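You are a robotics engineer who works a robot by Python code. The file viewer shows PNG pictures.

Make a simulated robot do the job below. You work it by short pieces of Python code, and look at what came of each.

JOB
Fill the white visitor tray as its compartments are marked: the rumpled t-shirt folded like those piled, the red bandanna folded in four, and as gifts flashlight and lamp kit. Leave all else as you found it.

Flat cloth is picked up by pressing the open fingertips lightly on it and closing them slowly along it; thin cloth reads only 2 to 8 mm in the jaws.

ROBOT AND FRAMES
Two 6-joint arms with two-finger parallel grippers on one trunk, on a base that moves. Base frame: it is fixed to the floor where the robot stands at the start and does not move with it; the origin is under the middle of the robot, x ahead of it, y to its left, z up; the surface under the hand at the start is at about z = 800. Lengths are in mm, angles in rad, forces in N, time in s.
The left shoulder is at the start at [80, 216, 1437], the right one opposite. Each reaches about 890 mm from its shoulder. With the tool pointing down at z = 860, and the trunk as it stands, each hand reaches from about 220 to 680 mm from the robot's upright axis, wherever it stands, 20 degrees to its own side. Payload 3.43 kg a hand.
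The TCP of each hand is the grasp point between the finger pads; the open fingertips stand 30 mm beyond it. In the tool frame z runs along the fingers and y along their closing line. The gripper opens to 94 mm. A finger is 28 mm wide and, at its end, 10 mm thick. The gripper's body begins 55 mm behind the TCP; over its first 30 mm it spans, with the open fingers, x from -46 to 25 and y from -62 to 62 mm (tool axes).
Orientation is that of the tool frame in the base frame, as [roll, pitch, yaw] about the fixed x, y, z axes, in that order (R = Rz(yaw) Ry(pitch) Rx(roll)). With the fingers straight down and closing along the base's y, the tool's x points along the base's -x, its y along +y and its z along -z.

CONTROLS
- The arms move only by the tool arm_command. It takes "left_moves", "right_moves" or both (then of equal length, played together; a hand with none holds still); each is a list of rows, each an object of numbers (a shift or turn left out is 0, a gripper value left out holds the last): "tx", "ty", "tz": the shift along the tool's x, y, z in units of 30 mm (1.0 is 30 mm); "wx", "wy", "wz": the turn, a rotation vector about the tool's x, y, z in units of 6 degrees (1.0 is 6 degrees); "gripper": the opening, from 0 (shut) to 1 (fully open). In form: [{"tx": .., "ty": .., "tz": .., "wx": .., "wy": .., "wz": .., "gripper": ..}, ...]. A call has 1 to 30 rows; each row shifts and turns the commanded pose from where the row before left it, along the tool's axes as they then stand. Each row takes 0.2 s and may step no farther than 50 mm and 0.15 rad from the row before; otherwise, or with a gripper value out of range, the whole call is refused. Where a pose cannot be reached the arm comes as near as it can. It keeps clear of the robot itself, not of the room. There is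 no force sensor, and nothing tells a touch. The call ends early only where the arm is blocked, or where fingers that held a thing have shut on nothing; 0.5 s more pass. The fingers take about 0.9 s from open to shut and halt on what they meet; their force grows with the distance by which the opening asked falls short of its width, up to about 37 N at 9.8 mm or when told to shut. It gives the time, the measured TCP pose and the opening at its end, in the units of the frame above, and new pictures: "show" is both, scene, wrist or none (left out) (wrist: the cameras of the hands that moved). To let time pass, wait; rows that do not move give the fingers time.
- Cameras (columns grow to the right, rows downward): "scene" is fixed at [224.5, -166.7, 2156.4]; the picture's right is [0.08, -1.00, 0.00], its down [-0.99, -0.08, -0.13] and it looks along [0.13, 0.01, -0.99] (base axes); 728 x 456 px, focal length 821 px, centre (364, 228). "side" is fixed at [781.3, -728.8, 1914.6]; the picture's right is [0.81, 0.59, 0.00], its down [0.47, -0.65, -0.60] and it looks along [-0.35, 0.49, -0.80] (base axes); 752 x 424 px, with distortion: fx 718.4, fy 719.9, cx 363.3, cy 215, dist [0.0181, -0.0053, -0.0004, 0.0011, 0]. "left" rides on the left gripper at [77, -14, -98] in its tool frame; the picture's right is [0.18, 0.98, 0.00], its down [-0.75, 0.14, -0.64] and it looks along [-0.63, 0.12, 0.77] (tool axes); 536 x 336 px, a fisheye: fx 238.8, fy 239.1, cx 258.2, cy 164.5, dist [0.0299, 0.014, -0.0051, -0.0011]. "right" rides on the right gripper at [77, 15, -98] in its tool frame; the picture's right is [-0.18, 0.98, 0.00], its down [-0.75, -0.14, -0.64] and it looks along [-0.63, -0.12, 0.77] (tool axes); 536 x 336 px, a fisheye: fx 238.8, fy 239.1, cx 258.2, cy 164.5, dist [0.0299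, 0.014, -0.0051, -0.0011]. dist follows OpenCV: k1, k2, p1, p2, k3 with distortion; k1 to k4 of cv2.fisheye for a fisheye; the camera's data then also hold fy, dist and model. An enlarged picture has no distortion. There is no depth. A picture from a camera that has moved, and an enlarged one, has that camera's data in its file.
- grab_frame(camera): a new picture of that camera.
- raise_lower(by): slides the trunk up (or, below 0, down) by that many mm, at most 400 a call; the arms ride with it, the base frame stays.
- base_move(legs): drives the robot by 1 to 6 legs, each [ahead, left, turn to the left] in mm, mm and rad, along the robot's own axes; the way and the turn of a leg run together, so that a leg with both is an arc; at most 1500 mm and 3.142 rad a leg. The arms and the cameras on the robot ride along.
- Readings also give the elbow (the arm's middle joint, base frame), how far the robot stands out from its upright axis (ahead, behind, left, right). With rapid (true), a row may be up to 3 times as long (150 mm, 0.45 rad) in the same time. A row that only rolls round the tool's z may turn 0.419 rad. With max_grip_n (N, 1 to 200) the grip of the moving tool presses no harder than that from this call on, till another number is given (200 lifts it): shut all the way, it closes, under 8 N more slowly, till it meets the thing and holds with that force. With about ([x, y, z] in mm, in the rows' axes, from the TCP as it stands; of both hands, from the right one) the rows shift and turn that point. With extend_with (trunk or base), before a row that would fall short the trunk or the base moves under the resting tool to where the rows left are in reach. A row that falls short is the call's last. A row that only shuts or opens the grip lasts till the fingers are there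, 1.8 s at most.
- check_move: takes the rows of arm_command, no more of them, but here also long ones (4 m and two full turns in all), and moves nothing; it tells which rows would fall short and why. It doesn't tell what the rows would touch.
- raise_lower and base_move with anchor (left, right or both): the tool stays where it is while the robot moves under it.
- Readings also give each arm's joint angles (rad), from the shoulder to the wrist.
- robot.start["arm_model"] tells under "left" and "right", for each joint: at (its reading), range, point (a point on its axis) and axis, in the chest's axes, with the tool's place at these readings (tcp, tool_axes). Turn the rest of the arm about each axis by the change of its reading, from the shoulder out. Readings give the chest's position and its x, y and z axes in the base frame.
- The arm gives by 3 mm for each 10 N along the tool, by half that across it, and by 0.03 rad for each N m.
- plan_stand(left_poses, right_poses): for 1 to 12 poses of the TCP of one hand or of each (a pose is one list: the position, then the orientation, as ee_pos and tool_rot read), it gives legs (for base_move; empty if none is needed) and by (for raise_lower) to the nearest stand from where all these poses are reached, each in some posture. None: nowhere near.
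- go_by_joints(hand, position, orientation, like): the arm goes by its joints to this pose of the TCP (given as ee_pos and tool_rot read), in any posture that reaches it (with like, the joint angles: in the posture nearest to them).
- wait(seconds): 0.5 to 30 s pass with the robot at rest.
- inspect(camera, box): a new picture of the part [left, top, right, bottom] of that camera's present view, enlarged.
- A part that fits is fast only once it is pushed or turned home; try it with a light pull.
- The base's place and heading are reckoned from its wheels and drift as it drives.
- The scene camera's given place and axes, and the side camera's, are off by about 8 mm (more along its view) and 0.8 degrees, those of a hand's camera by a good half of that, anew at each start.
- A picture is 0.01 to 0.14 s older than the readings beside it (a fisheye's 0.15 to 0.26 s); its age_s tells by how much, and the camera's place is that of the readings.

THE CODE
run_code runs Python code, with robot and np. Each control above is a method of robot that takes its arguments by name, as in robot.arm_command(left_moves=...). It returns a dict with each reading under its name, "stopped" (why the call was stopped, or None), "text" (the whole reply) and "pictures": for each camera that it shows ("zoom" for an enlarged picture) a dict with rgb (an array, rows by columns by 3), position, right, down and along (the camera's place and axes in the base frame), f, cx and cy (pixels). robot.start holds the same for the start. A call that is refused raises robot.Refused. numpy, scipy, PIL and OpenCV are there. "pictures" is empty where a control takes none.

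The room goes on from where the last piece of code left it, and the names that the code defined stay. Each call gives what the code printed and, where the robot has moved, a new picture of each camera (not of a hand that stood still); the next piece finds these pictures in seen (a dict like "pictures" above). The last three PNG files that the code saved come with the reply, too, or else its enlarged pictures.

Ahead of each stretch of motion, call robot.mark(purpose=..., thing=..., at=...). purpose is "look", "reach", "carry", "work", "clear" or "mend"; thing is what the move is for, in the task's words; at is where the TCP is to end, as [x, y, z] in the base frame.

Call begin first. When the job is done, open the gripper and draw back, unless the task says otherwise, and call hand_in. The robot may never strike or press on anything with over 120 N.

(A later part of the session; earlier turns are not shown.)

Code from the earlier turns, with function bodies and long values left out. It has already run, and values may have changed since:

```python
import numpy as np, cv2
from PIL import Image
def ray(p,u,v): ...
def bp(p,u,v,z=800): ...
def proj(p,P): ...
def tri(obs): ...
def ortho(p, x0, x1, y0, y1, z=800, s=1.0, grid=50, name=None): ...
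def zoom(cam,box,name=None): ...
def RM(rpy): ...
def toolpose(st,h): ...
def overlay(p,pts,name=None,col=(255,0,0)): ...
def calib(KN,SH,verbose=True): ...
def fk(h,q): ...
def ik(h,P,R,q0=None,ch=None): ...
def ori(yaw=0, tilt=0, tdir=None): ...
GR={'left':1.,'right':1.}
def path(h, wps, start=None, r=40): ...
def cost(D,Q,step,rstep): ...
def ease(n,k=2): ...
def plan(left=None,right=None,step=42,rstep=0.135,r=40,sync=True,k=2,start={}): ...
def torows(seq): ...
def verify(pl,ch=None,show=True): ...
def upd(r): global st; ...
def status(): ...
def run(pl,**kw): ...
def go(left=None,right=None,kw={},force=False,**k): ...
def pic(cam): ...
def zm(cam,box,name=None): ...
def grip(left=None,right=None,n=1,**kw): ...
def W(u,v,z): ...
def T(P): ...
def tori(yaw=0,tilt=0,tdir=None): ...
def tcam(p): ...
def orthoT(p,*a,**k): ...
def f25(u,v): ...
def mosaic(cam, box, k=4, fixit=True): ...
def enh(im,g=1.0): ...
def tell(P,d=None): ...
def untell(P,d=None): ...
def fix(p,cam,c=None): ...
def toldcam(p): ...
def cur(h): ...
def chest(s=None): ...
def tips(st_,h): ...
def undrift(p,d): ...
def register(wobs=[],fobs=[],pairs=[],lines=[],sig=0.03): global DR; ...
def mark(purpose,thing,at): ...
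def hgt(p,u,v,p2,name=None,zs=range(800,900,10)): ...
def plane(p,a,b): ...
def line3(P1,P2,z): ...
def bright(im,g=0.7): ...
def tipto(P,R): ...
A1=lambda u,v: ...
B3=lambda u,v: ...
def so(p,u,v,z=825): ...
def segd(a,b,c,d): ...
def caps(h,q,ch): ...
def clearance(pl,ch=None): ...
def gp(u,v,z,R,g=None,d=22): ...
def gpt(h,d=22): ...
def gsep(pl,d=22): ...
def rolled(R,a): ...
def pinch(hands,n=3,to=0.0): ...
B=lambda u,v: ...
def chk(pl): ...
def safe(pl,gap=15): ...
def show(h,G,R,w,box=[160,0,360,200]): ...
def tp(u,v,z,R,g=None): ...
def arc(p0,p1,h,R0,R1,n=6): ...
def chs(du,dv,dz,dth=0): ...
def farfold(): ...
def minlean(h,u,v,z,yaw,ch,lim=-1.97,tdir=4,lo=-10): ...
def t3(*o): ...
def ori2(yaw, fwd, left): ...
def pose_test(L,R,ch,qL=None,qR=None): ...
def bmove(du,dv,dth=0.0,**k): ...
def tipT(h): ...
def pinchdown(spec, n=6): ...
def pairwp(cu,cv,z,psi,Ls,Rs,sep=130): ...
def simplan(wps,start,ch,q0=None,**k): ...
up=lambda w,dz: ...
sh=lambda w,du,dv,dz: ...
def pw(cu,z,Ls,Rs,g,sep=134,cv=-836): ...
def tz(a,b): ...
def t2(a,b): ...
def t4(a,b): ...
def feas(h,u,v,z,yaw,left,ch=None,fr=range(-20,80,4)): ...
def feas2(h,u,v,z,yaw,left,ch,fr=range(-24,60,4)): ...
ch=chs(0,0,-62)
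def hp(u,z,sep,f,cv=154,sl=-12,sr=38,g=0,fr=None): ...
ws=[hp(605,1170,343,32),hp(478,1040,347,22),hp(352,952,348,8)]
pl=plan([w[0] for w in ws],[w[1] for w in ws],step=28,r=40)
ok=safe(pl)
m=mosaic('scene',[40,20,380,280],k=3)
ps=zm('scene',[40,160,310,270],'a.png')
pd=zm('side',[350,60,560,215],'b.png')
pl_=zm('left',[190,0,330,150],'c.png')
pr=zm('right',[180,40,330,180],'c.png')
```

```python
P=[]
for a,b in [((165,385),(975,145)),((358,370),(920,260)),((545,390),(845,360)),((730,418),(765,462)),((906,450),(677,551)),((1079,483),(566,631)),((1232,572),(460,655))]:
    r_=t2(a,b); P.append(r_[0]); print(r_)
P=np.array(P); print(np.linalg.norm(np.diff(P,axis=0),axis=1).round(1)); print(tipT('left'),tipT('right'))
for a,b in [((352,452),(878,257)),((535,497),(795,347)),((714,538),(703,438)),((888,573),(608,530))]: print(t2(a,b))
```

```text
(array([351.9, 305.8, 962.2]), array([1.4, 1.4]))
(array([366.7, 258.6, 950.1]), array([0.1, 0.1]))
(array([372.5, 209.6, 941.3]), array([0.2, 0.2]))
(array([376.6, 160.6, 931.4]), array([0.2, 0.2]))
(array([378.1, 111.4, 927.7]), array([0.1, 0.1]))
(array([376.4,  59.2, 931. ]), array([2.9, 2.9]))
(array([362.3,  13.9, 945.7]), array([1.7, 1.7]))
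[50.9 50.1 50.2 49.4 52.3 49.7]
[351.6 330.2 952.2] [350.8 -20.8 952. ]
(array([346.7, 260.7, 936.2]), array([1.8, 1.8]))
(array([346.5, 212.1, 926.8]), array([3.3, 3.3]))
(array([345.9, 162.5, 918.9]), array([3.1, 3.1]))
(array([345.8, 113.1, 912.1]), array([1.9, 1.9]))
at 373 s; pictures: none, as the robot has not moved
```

```python
mark('work','red bandanna first fold',W(624,167,842))
bmove(68,0)
print(tipT('left'),tipT('right'))
Lw=[tp(490,340,955,ori2(90,6,-12),0),tp(570,345,912,ori2(90,-8,-12),0),tp(603,346,862,ori2(90,-18,-12),0)]
Rw=[tp(495,-17,955,ori2(90,6,36),0),tp(580,-14,912,ori2(90,-6,32),0),tp(616,-13,862,ori2(90,-15,30),0)]
pl=plan(Lw,Rw,step=28,r=40)
ok=safe(pl); print(ok); gsep(pl,30)
if ok: run(pl)
m=mosaic('scene',[40,20,380,280],k=3); Image.fromarray(bright(orthoT(m,380,720,-70,400,z=802,s=2.4,grid=50))).save('a.png')
pd=zm('side',[400,110,700,350],'b.png'); Image.fromarray(bright(pd['rgb'])).resize((1504,848)).save('b.png')
Image.fromarray(bright(np.hstack([pic('left')['rgb'],pic('right')['rgb']]))).resize((1608,504)).save('c.png')
```

```text
stopped None chest [  82.1  152.2 1440.5] t 374.5
[420.  330.8 951.6] [420.  -20.4 951.5]
True
sep [351, 351, 353, 355, 356, 357, 358, 358, 359, 359, 359, 359]
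left at [649.32343899 273.5252113  890.5       ] err [-1.8  0.5  0.5] rot err 0.006 w 2.0
right at [ 613.14931091 -104.44361341  888.1       ] err [-1.4  0.5  0.8] rot err 0.005 w 1.7
at 378 s; pictures: scene, right, left, side, a.png, b.png, c.png
```

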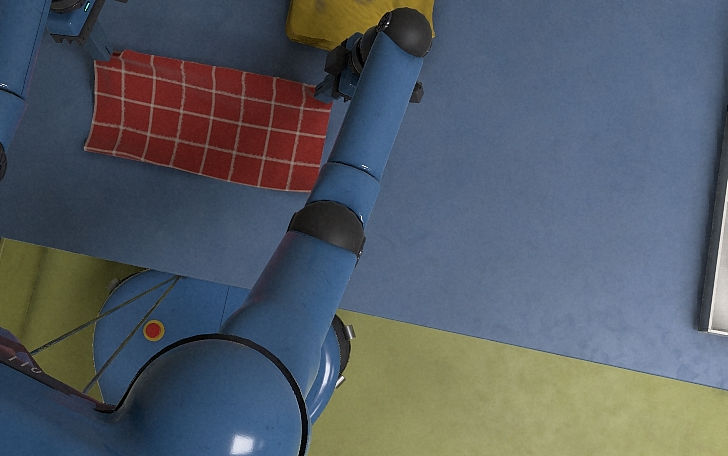

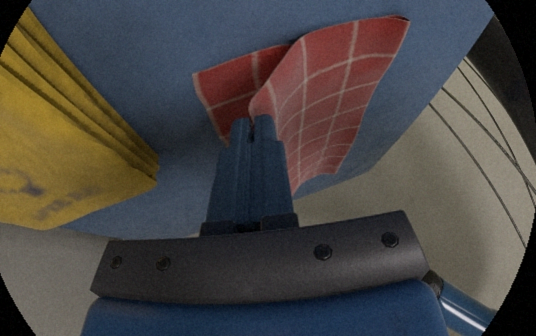

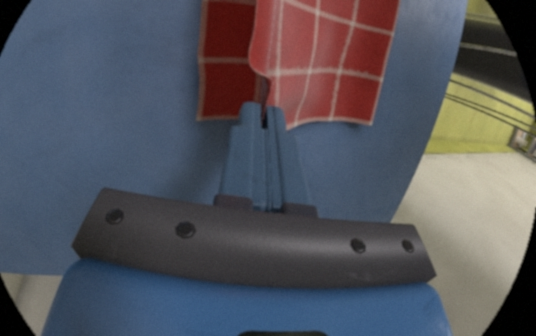

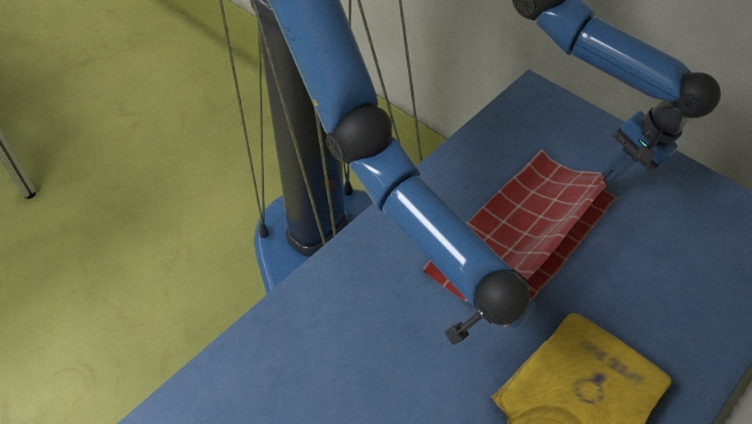

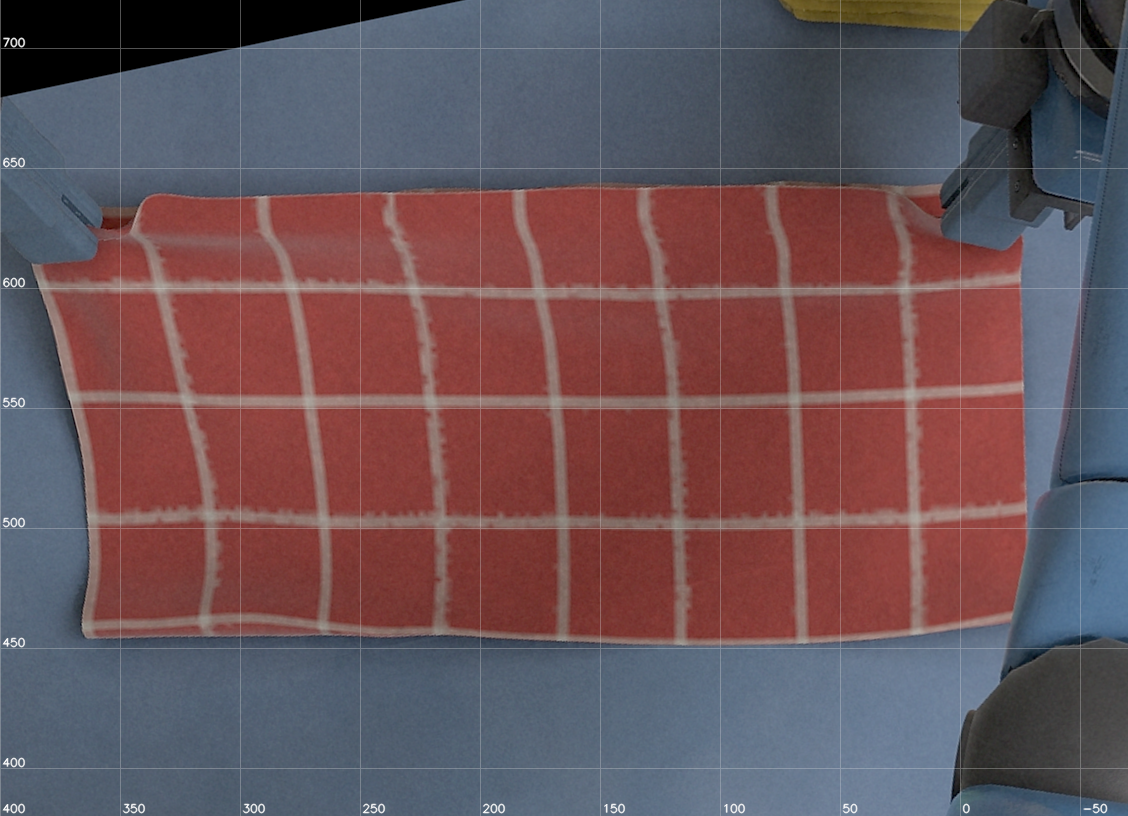

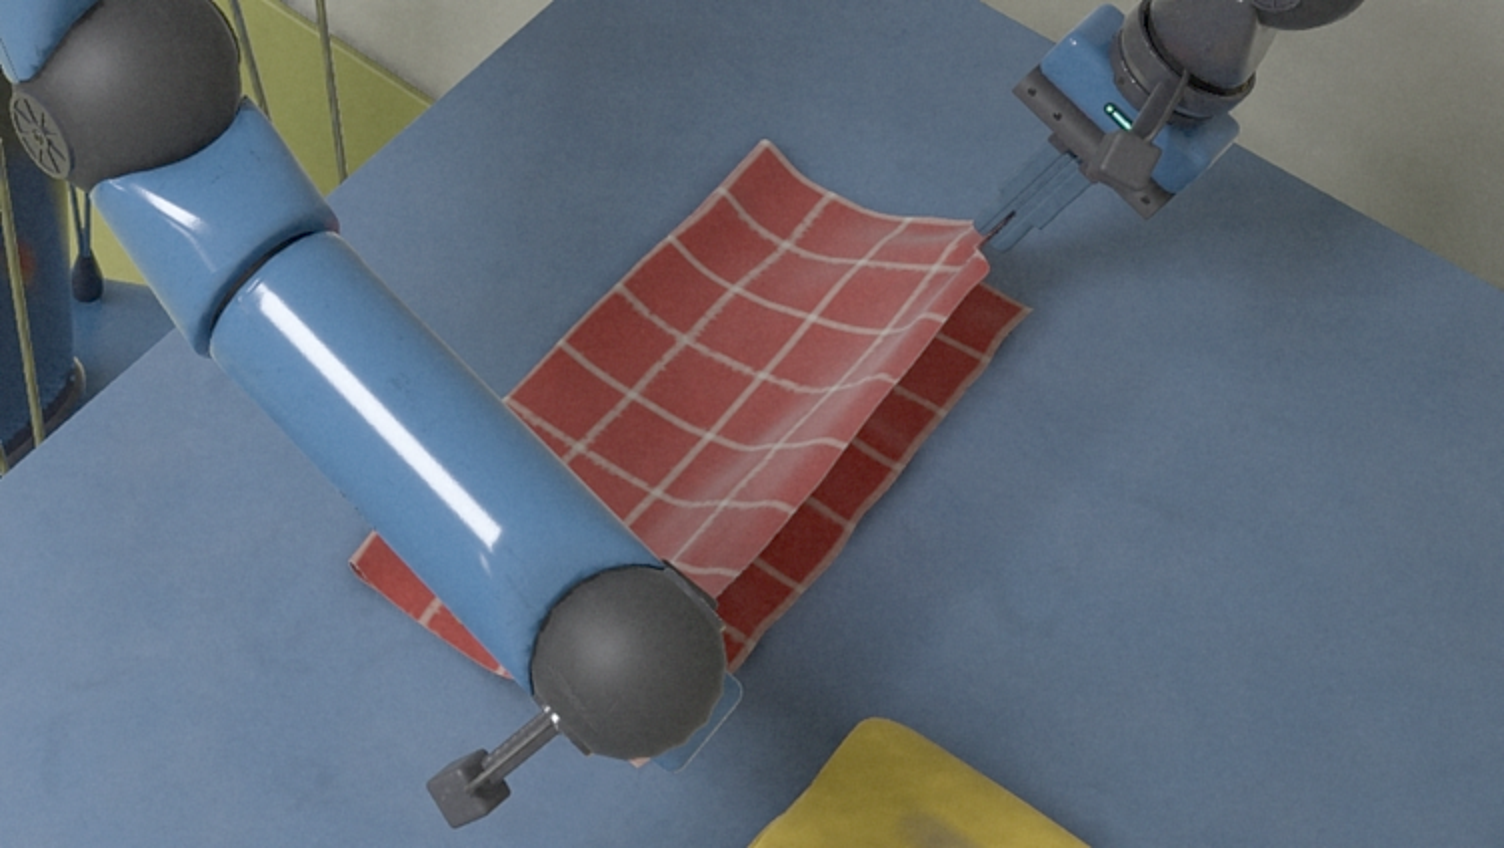

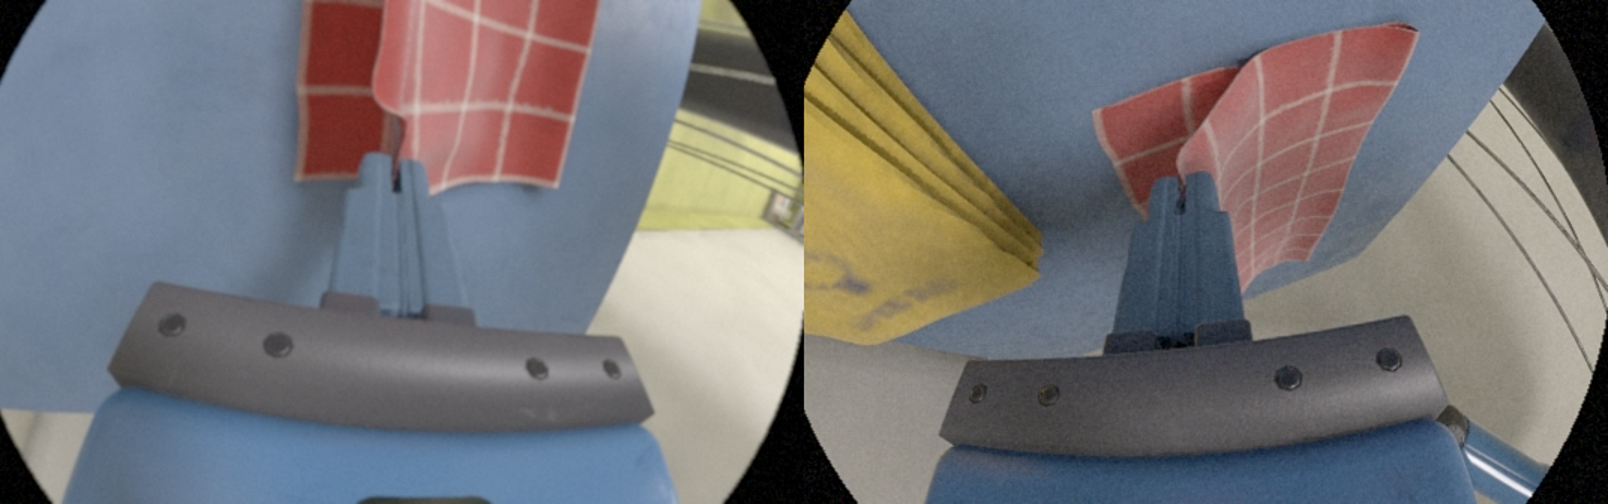

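```python
pl=plan([tp(616,344,830,ori2(90,-21,-12),0),tp(619,343,809,ori2(90,-22,-12),0)],[tp(627,-11,832,ori2(90,-15,30),0),tp(630,-10,812,ori2(90,-14,29),0)],step=18,r=12)
ok=safe(pl); print(ok)
if ok:
    run(pl)
    mark('clear','red bandanna',W(600,167,930))
    grip(left=0.2,right=0.2)
    pl=plan([tp(634,352,818,ori2(90,-20,-12),0.25),tp(625,375,885,ori2(75,-6,-10),0.35)],[tp(642,-20,822,ori2(90,-12,28),0.25),tp(625,-10,895,ori2(100,0,22),0.35)],step=24,r=14)
    ok=safe(pl); print(ok)
    if ok: run(pl)
m=mosaic('scene',[40,20,380,280],k=3); Image.fromarray(bright(orthoT(m,400,700,-70,400,z=804,s=2.6,grid=50))).save('a.png')
pd=zm('side',[400,110,700,350],'b.png'); Image.fromarray(bright(pd['rgb'])).resize((1504,848)).save('b.png')
Image.fromarray(bright(np.hstack([pic('left')['rgb'],pic('right')['rgb']]))).resize((1608,504)).save('c.png')
```

```text
left rows 6 maxerr 5.2 bad [6] qmin [ 0.02  0.49  0.    0.22  0.18 -1.82  1.47] qmax [ 0.03  0.82  0.    1.03  0.19 -1.41  1.54] dq 0.25 elbow end [ 489.  321. 1220.]
right rows 6 maxerr 0.0 bad [] qmin [ 0.13  0.47  0.    0.56  0.46 -1.76 -1.8 ] qmax [ 0.15  0.62  0.    0.99  0.48 -1.49 -1.68] dq 0.11 elbow end [ 388. -139. 1168.]
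CHECK: left hand would fall short: row 6 (row 6: the arm is stretched; short by 4.0 mm and 0.0 rad; the last pose is in reach with the trunk moved by -100.0 mm; with extend_with the robot looks for a place from which the rows are in reach)
False
at 378 s; pictures: scene, side, a.png, b.png, c.png
```

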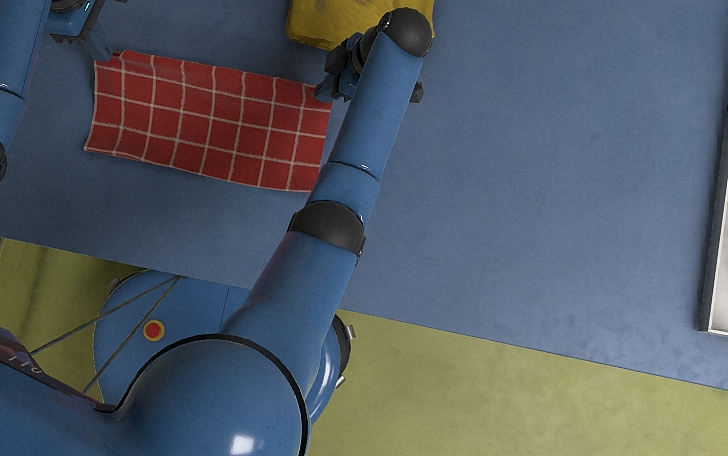

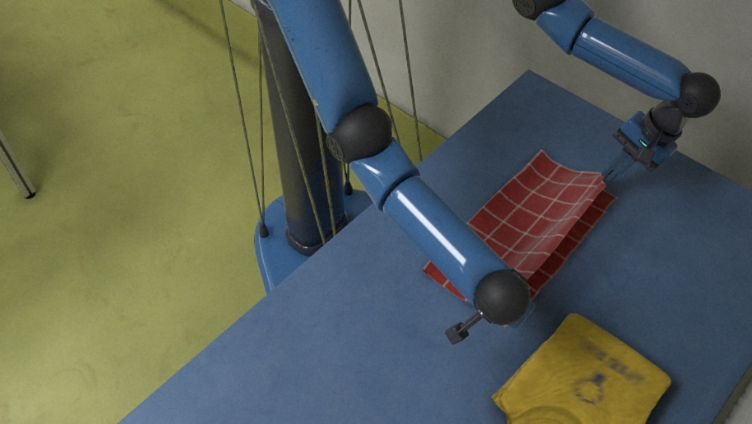

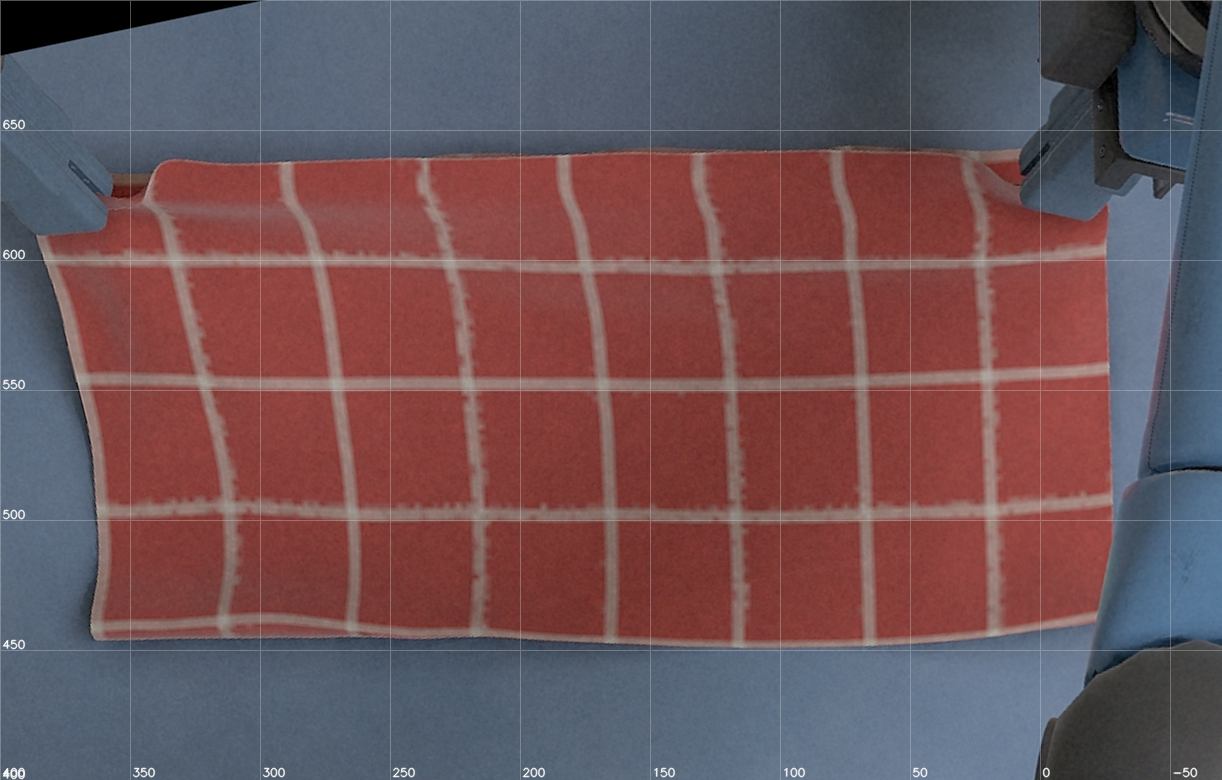

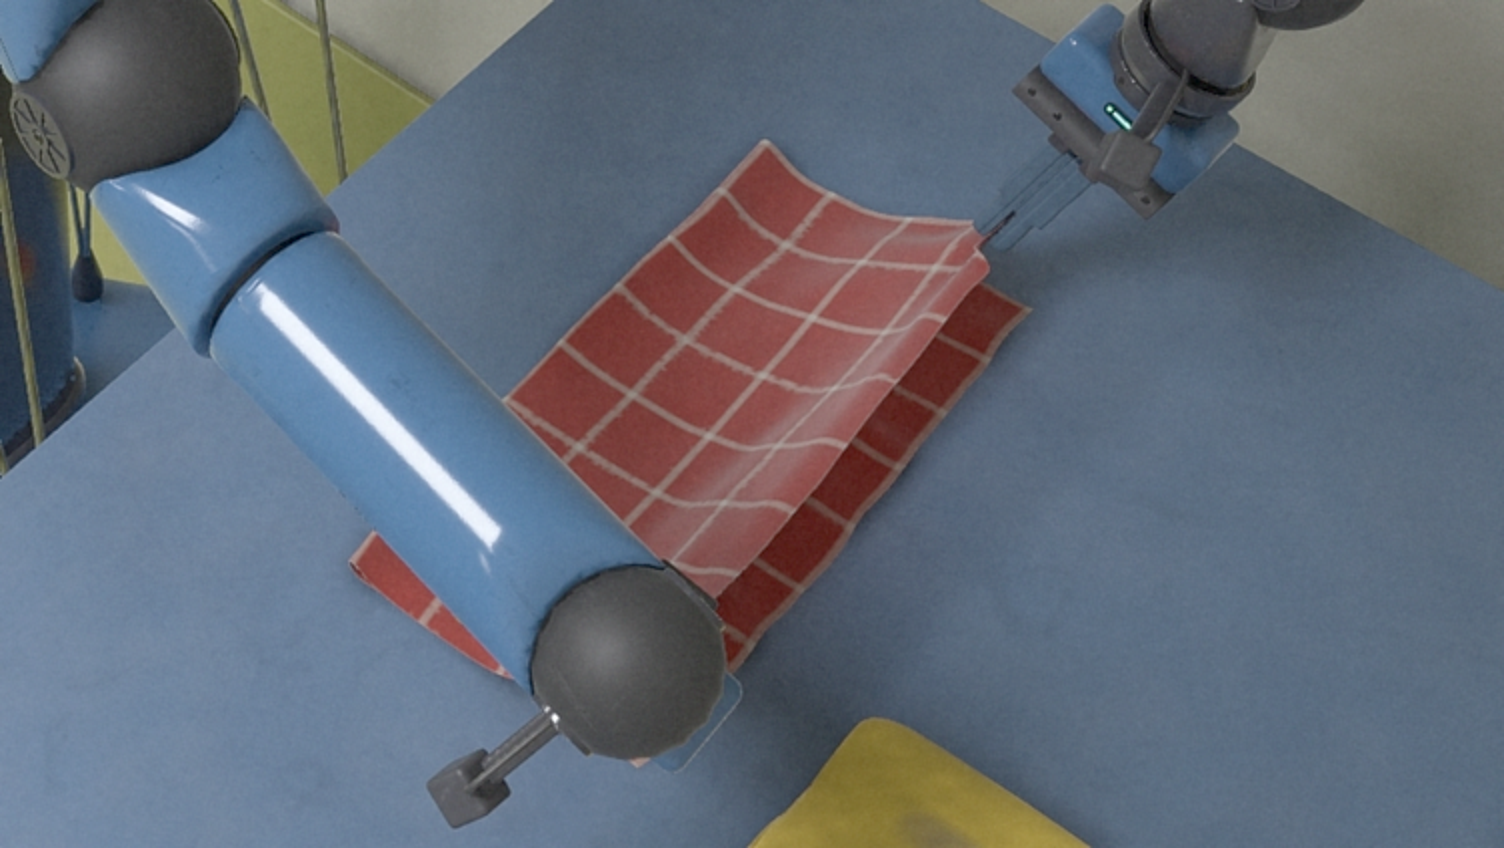

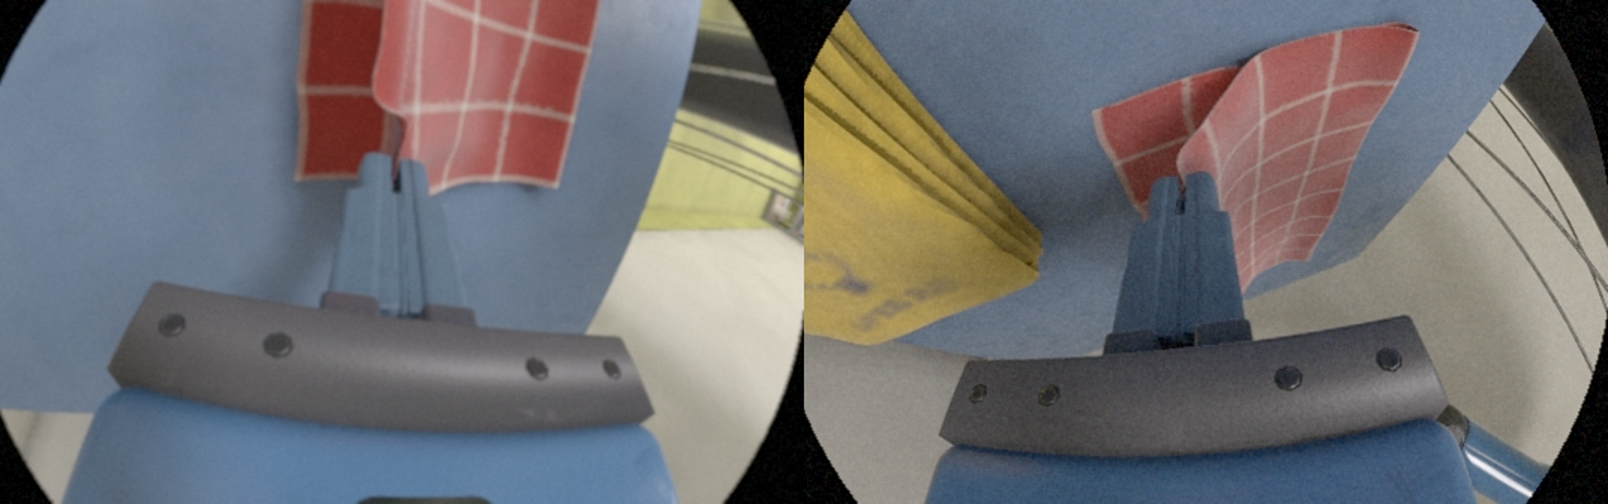

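```python
status()
m=mosaic('scene',[40,20,380,280],k=3); Image.fromarray(bright(orthoT(m,400,700,-70,400,z=804,s=2.6,grid=50))).save('a.png')
zm('side',[400,110,700,350],'b.png')
```

```text
left [649.32343899 273.5252113  890.5       ] z [-0.32 -0.16 -0.93] y [-0.94  0.15  0.3 ] w 2.0 q [0.028, 0.483, 0.0, 1.03, 0.192, -1.827, 1.545]
right [ 613.14931091 -104.44361341  888.1       ] z [-0.16  0.51 -0.85] y [-0.97  0.06  0.22] w 1.7 q [0.147, 0.469, 0.0, 0.99, 0.48, -1.759, -1.682]
t 377.7 base [70.8, 151.8, -0.064] chest [71.3, 153.4, 1440.5]
at 378 s; pictures: a.png, b.png
```

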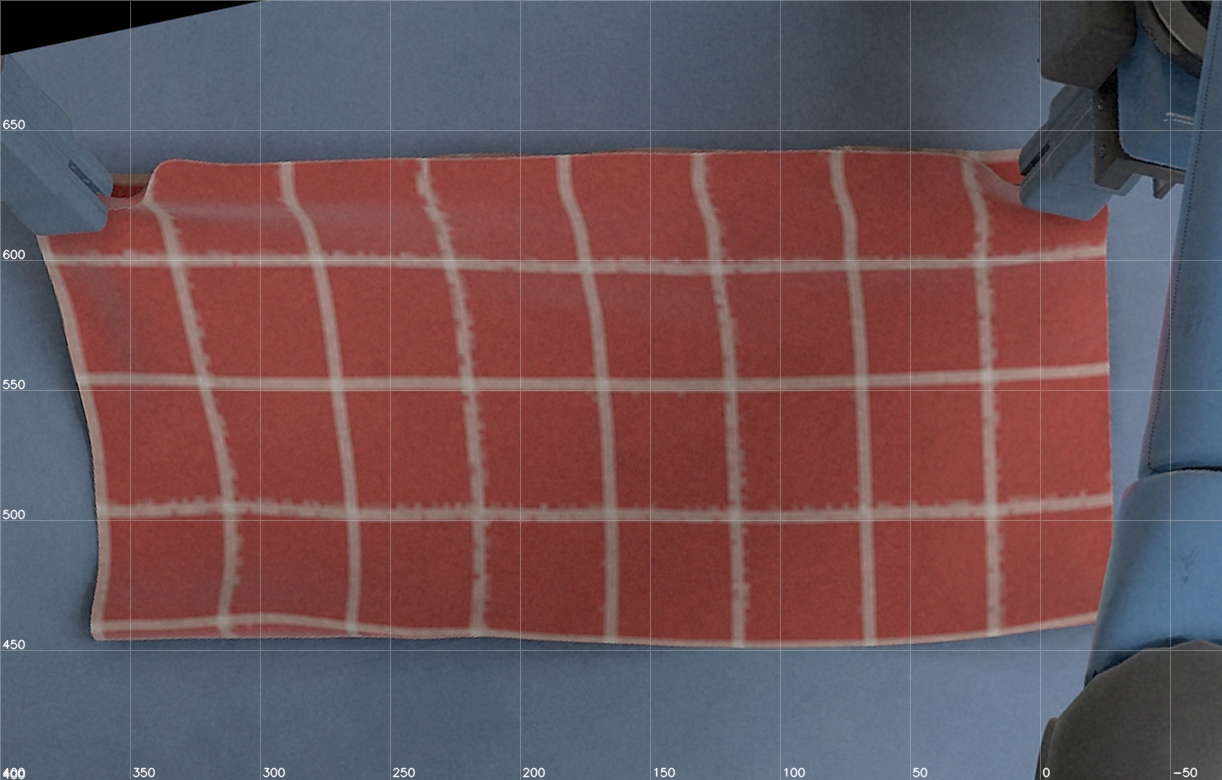

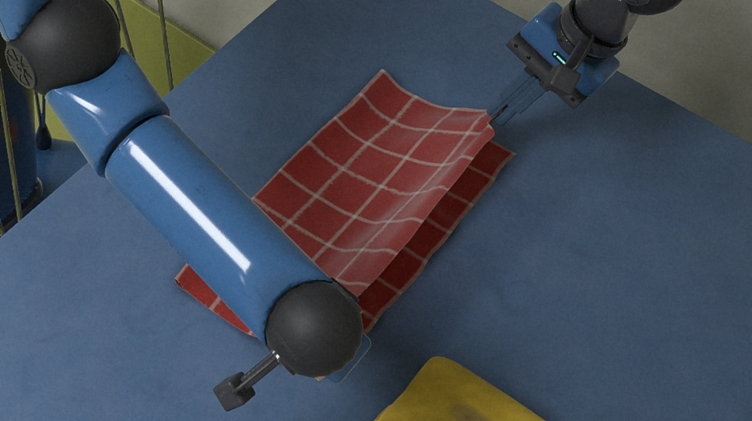

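```python
print(tipT('left'),tipT('right'),GR)
pl=plan([tp(619,343,809,ori2(90,-14,-12),0)],[tp(630,-10,812,ori2(90,-14,29),0)],step=22)
print(len(pl['left']))
if safe(pl):
    mark('work','red bandanna',pl['left'][-1][0]); run(pl)
    print(tipT('left'),tipT('right'))
    m=mosaic('scene',[40,20,380,280],k=3); Image.fromarray(bright(orthoT(m,400,700,-70,400,z=804,s=2.6,grid=50))).save('a.png')
    zm('side',[400,110,700,350],'b.png')
```

```text
[601.3 346.2 862.5] [614.7 -12.7 862.7] {'left': 0.0, 'right': 0.0}
6
left at [664.79546412 268.03463408 838.2       ] err [ 0.1 -0.4  0.7] rot err 0.009 w 2.0
right at [ 627.81027271 -103.39185341  838.9       ] err [-0.6 -0.2  1.3] rot err 0.006 w 1.7
[619.  342.7 809.7] [629.3 -10.2 813.3]
at 379 s; pictures: scene, right, left, side, a.png, b.png
```

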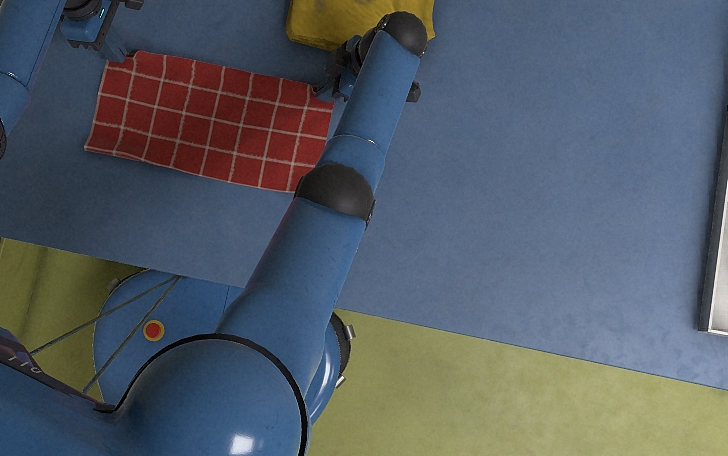

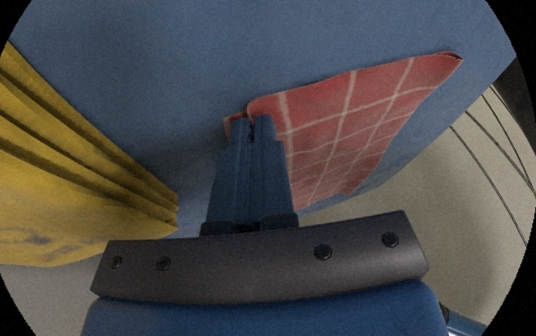

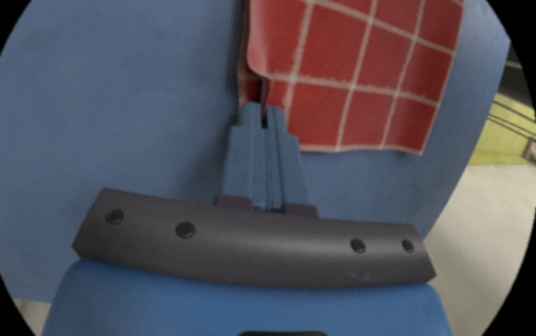

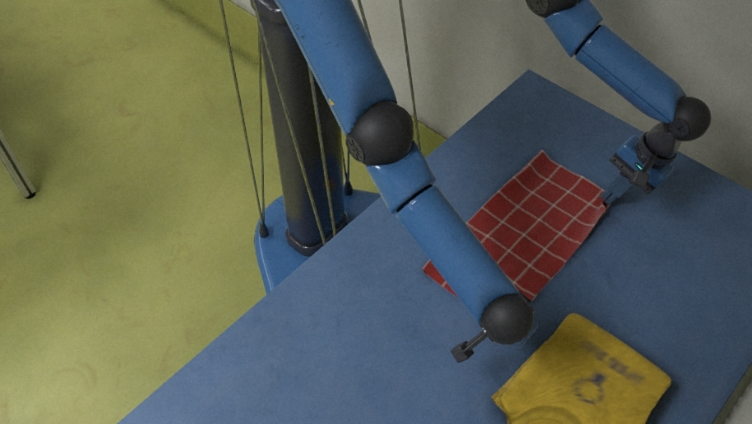

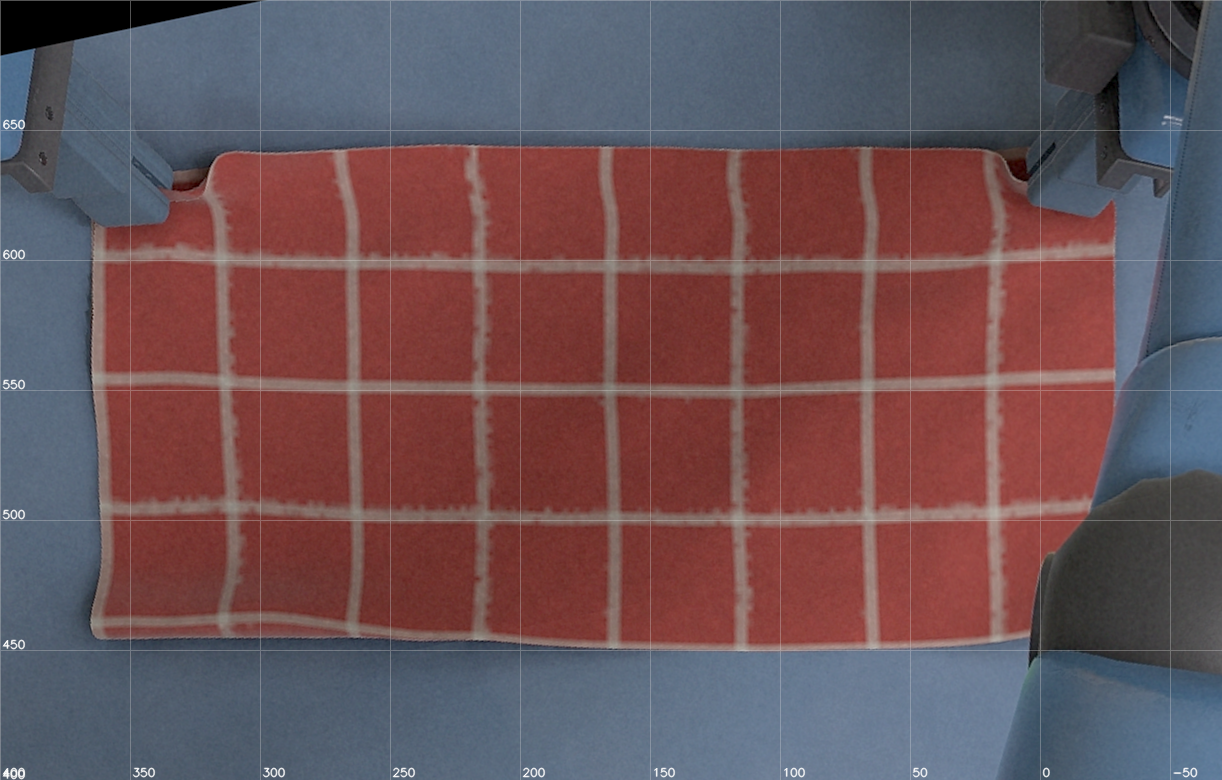

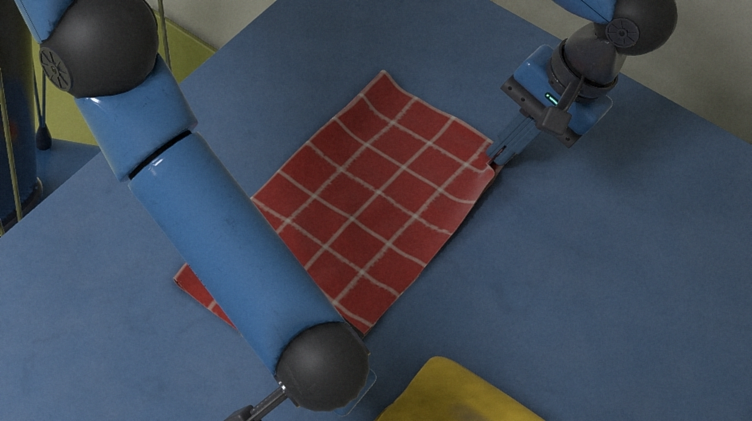

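```python
for dv in (0,30,60):
  for dz in (-60,-90,-120):
    ch=chs(0,dv,dz); print('dv',dv,'dz',dz)
    pose_test(tp(479,352,803,ori2(0,22,-5)),tp(614,352,803,ori2(177,0,-5)),ch)
```

```text
dv 0 dz -60
L [-0.01 -0.33  0.    2.    0.09 -1.29 -0.01] 0.0 R [-0.75  0.96  0.    0.22 -0.07 -1.16 -2.3 ] 22.5 gap [77  2  2]
dv 0 dz -90
L [-0.01 -0.33  0.    2.09  0.08 -1.38 -0.01] 0.0 R [-0.75  1.    0.    0.22 -0.06 -1.24 -2.3 ] 12.1 gap [82  2  1]
dv 0 dz -120
L [-0.01 -0.32  0.    2.18  0.08 -1.48  0.  ] 0.0 R [-0.75  1.04  0.    0.22 -0.06 -1.31 -2.31] 2.6 gap [81  2  1]
dv 30 dz -60
L [-0.14 -0.33  0.    2.    0.04 -1.28  0.12] 0.0 R [-0.71  0.95  0.    0.22 -0.07 -1.19 -2.33] 9.3 gap [83  2  1]
dv 30 dz -90
L [-0.14 -0.33  0.    2.09  0.04 -1.37  0.12] 0.0 R [-0.71  0.93  0.    0.36 -0.07 -1.34 -2.34] 0.0 gap [75  2  1]
dv 30 dz -120
L [-0.14 -0.31  0.    2.18  0.04 -1.47  0.12] 0.0 R [-0.71  0.83  0.    0.64 -0.06 -1.53 -2.35] 0.0 gap [64  2  1]
dv 60 dz -60
L [-0.26 -0.31  0.    1.99 -0.01 -1.28  0.24] 0.0 R [-0.67  0.83  0.    0.44 -0.07 -1.33 -2.38] 0.0 gap [71  2  1]
dv 60 dz -90
L [-0.26 -0.31  0.    2.08 -0.01 -1.38  0.24] 0.0 R [-0.67  0.76  0.    0.69 -0.07 -1.5  -2.39] 0.0 gap [60  2  1]
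dv 60 dz -120
L [-0.26 -0.3   0.    2.16 -0.01 -1.47  0.24] 0.0 R [-0.67  0.73  0.    0.84 -0.07 -1.62 -2.4 ] 0.0 gap [53  2  1]
at 379 s; pictures: none, as the robot has not moved
```

```python
GRs=dict(GR); GR.update(left=0.22,right=0.22)
pl=plan([tp(623,350,838,ori2(90,-12,-12),0.22),tp(605,372,885,ori2(80,-6,-10),0.3)],[tp(634,-20,838,ori2(90,-13,28),0.22),tp(630,-25,890,ori2(97,-8,24),0.3)],step=30,r=20)
ok=safe(pl); GR.update(GRs); print(ok,len(pl['left']))
if ok:
    mark('clear','red bandanna',pl['left'][-1][0]); grip(0.22,0.22); run(pl)
    m=mosaic('scene',[40,20,380,280],k=3); Image.fromarray(bright(orthoT(m,400,700,-70,400,z=804,s=2.6,grid=50))).save('a.png')
    zm('side',[400,110,700,350],'b.png')
```

```text
True 6
grip None 21.1 20.8 [632.6, 304.9, 837.6] [612.1, -67.9, 837.6]
left at [649.95764507 299.12223814 914.3       ] err [-0.3  0.6 -0.1] rot err 0.003 w 27.1
right at [ 623.85117924 -115.92882191  916.4       ] err [-0.4 -0.2 -0.8] rot err 0.006 w 26.7
at 382 s; pictures: scene, right, left, side, a.png, b.png
```

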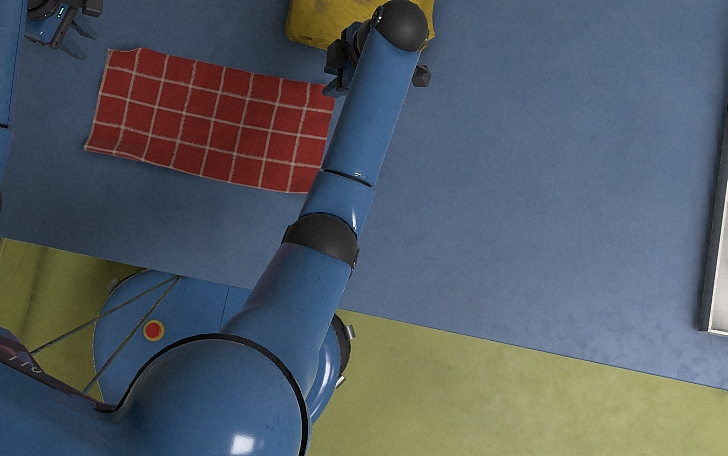

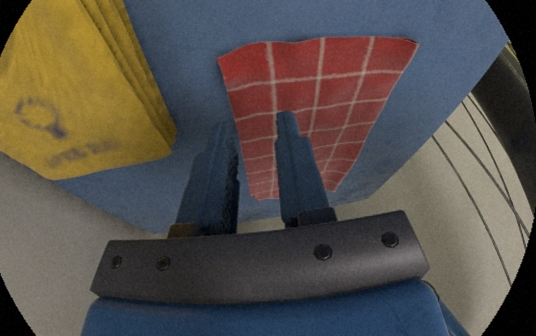

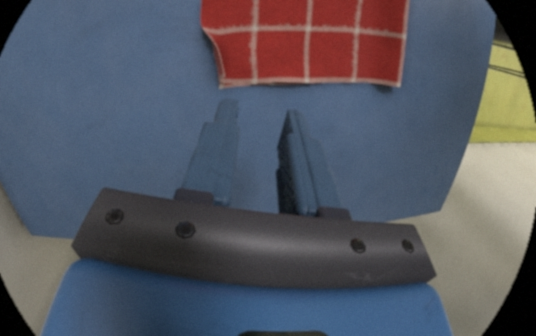

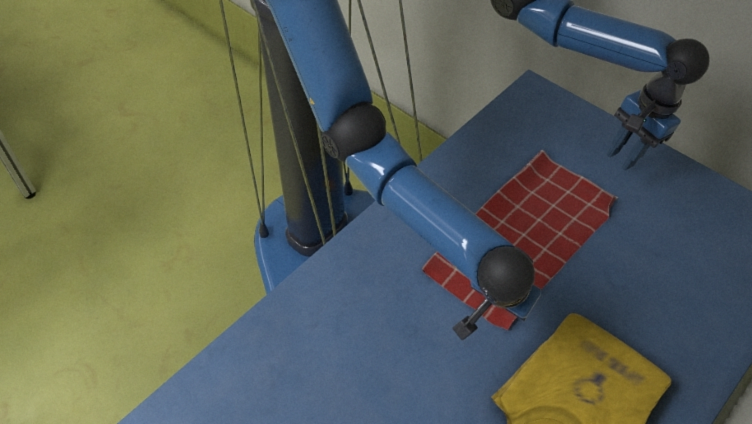

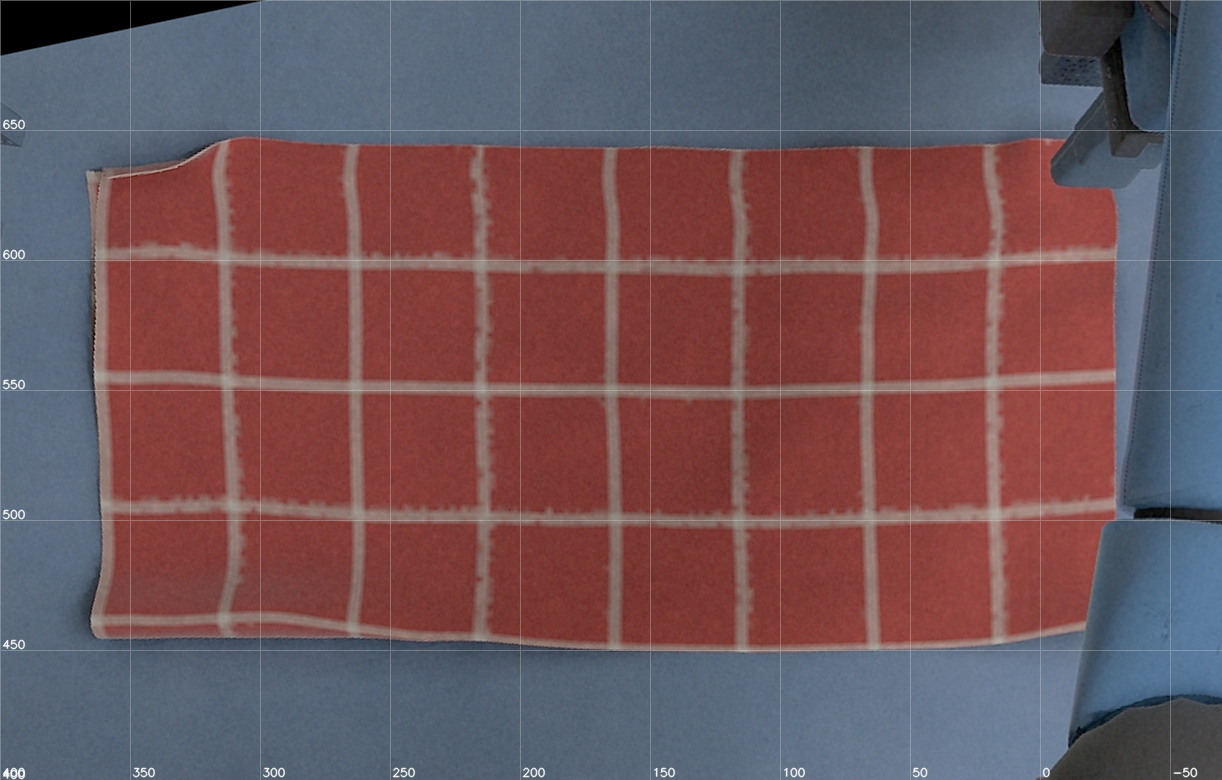

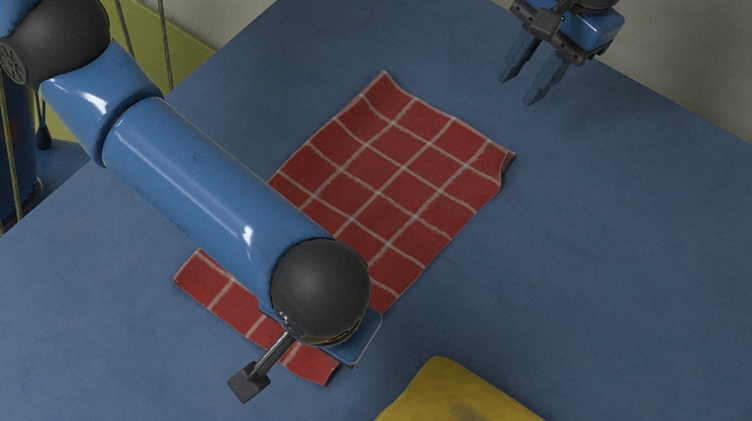

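```python
zm('side',[545,135,635,225],'a.png')
zm('left',[180,0,430,130],'b.png')
zm('right',[200,20,440,150],'c.png')
```

```text
at 382 s; pictures: a.png, b.png, c.png
```

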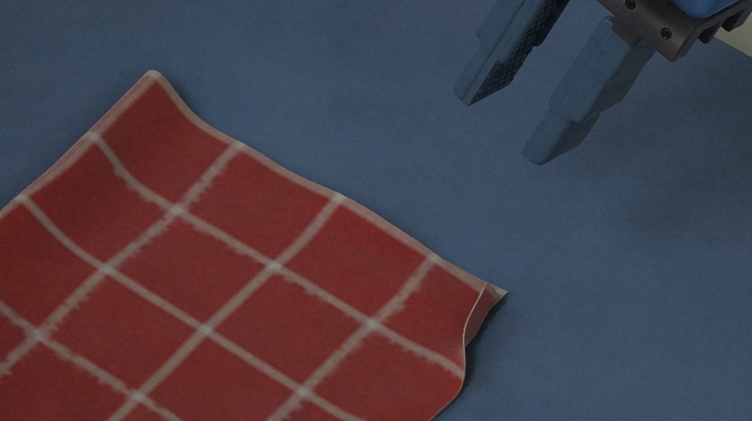

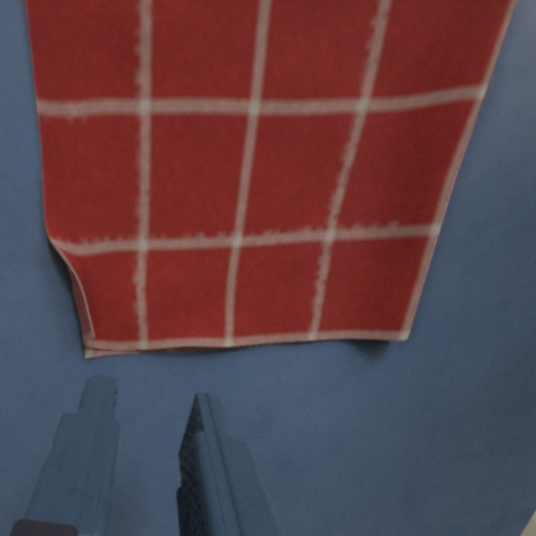

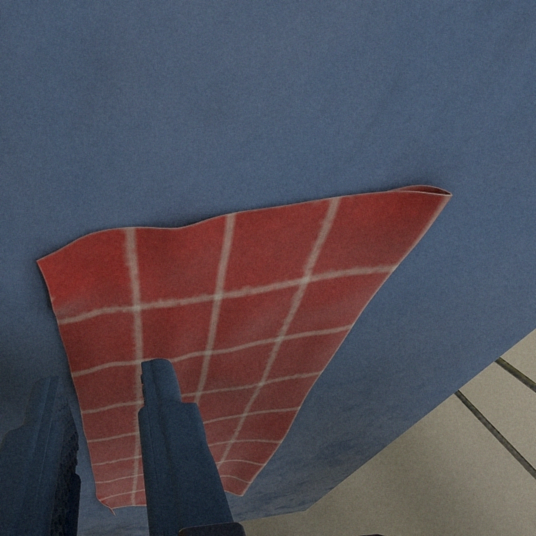

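```python
pL=zm('left',[180,0,430,130],'z.png'); pS=zm('side',[545,135,635,225],'z.png'); m=mosaic('scene',[60,30,200,180],k=2)
ims=[bright(orthoT(p,430,670,270,400,z=803,s=3,grid=20)) for p in (pL,pS,m)]
Image.fromarray(np.hstack(ims)).save('a.png'); print(ims[0].shape)
```

```text
(720, 390, 3)
at 382 s; pictures: z.png, a.png
```

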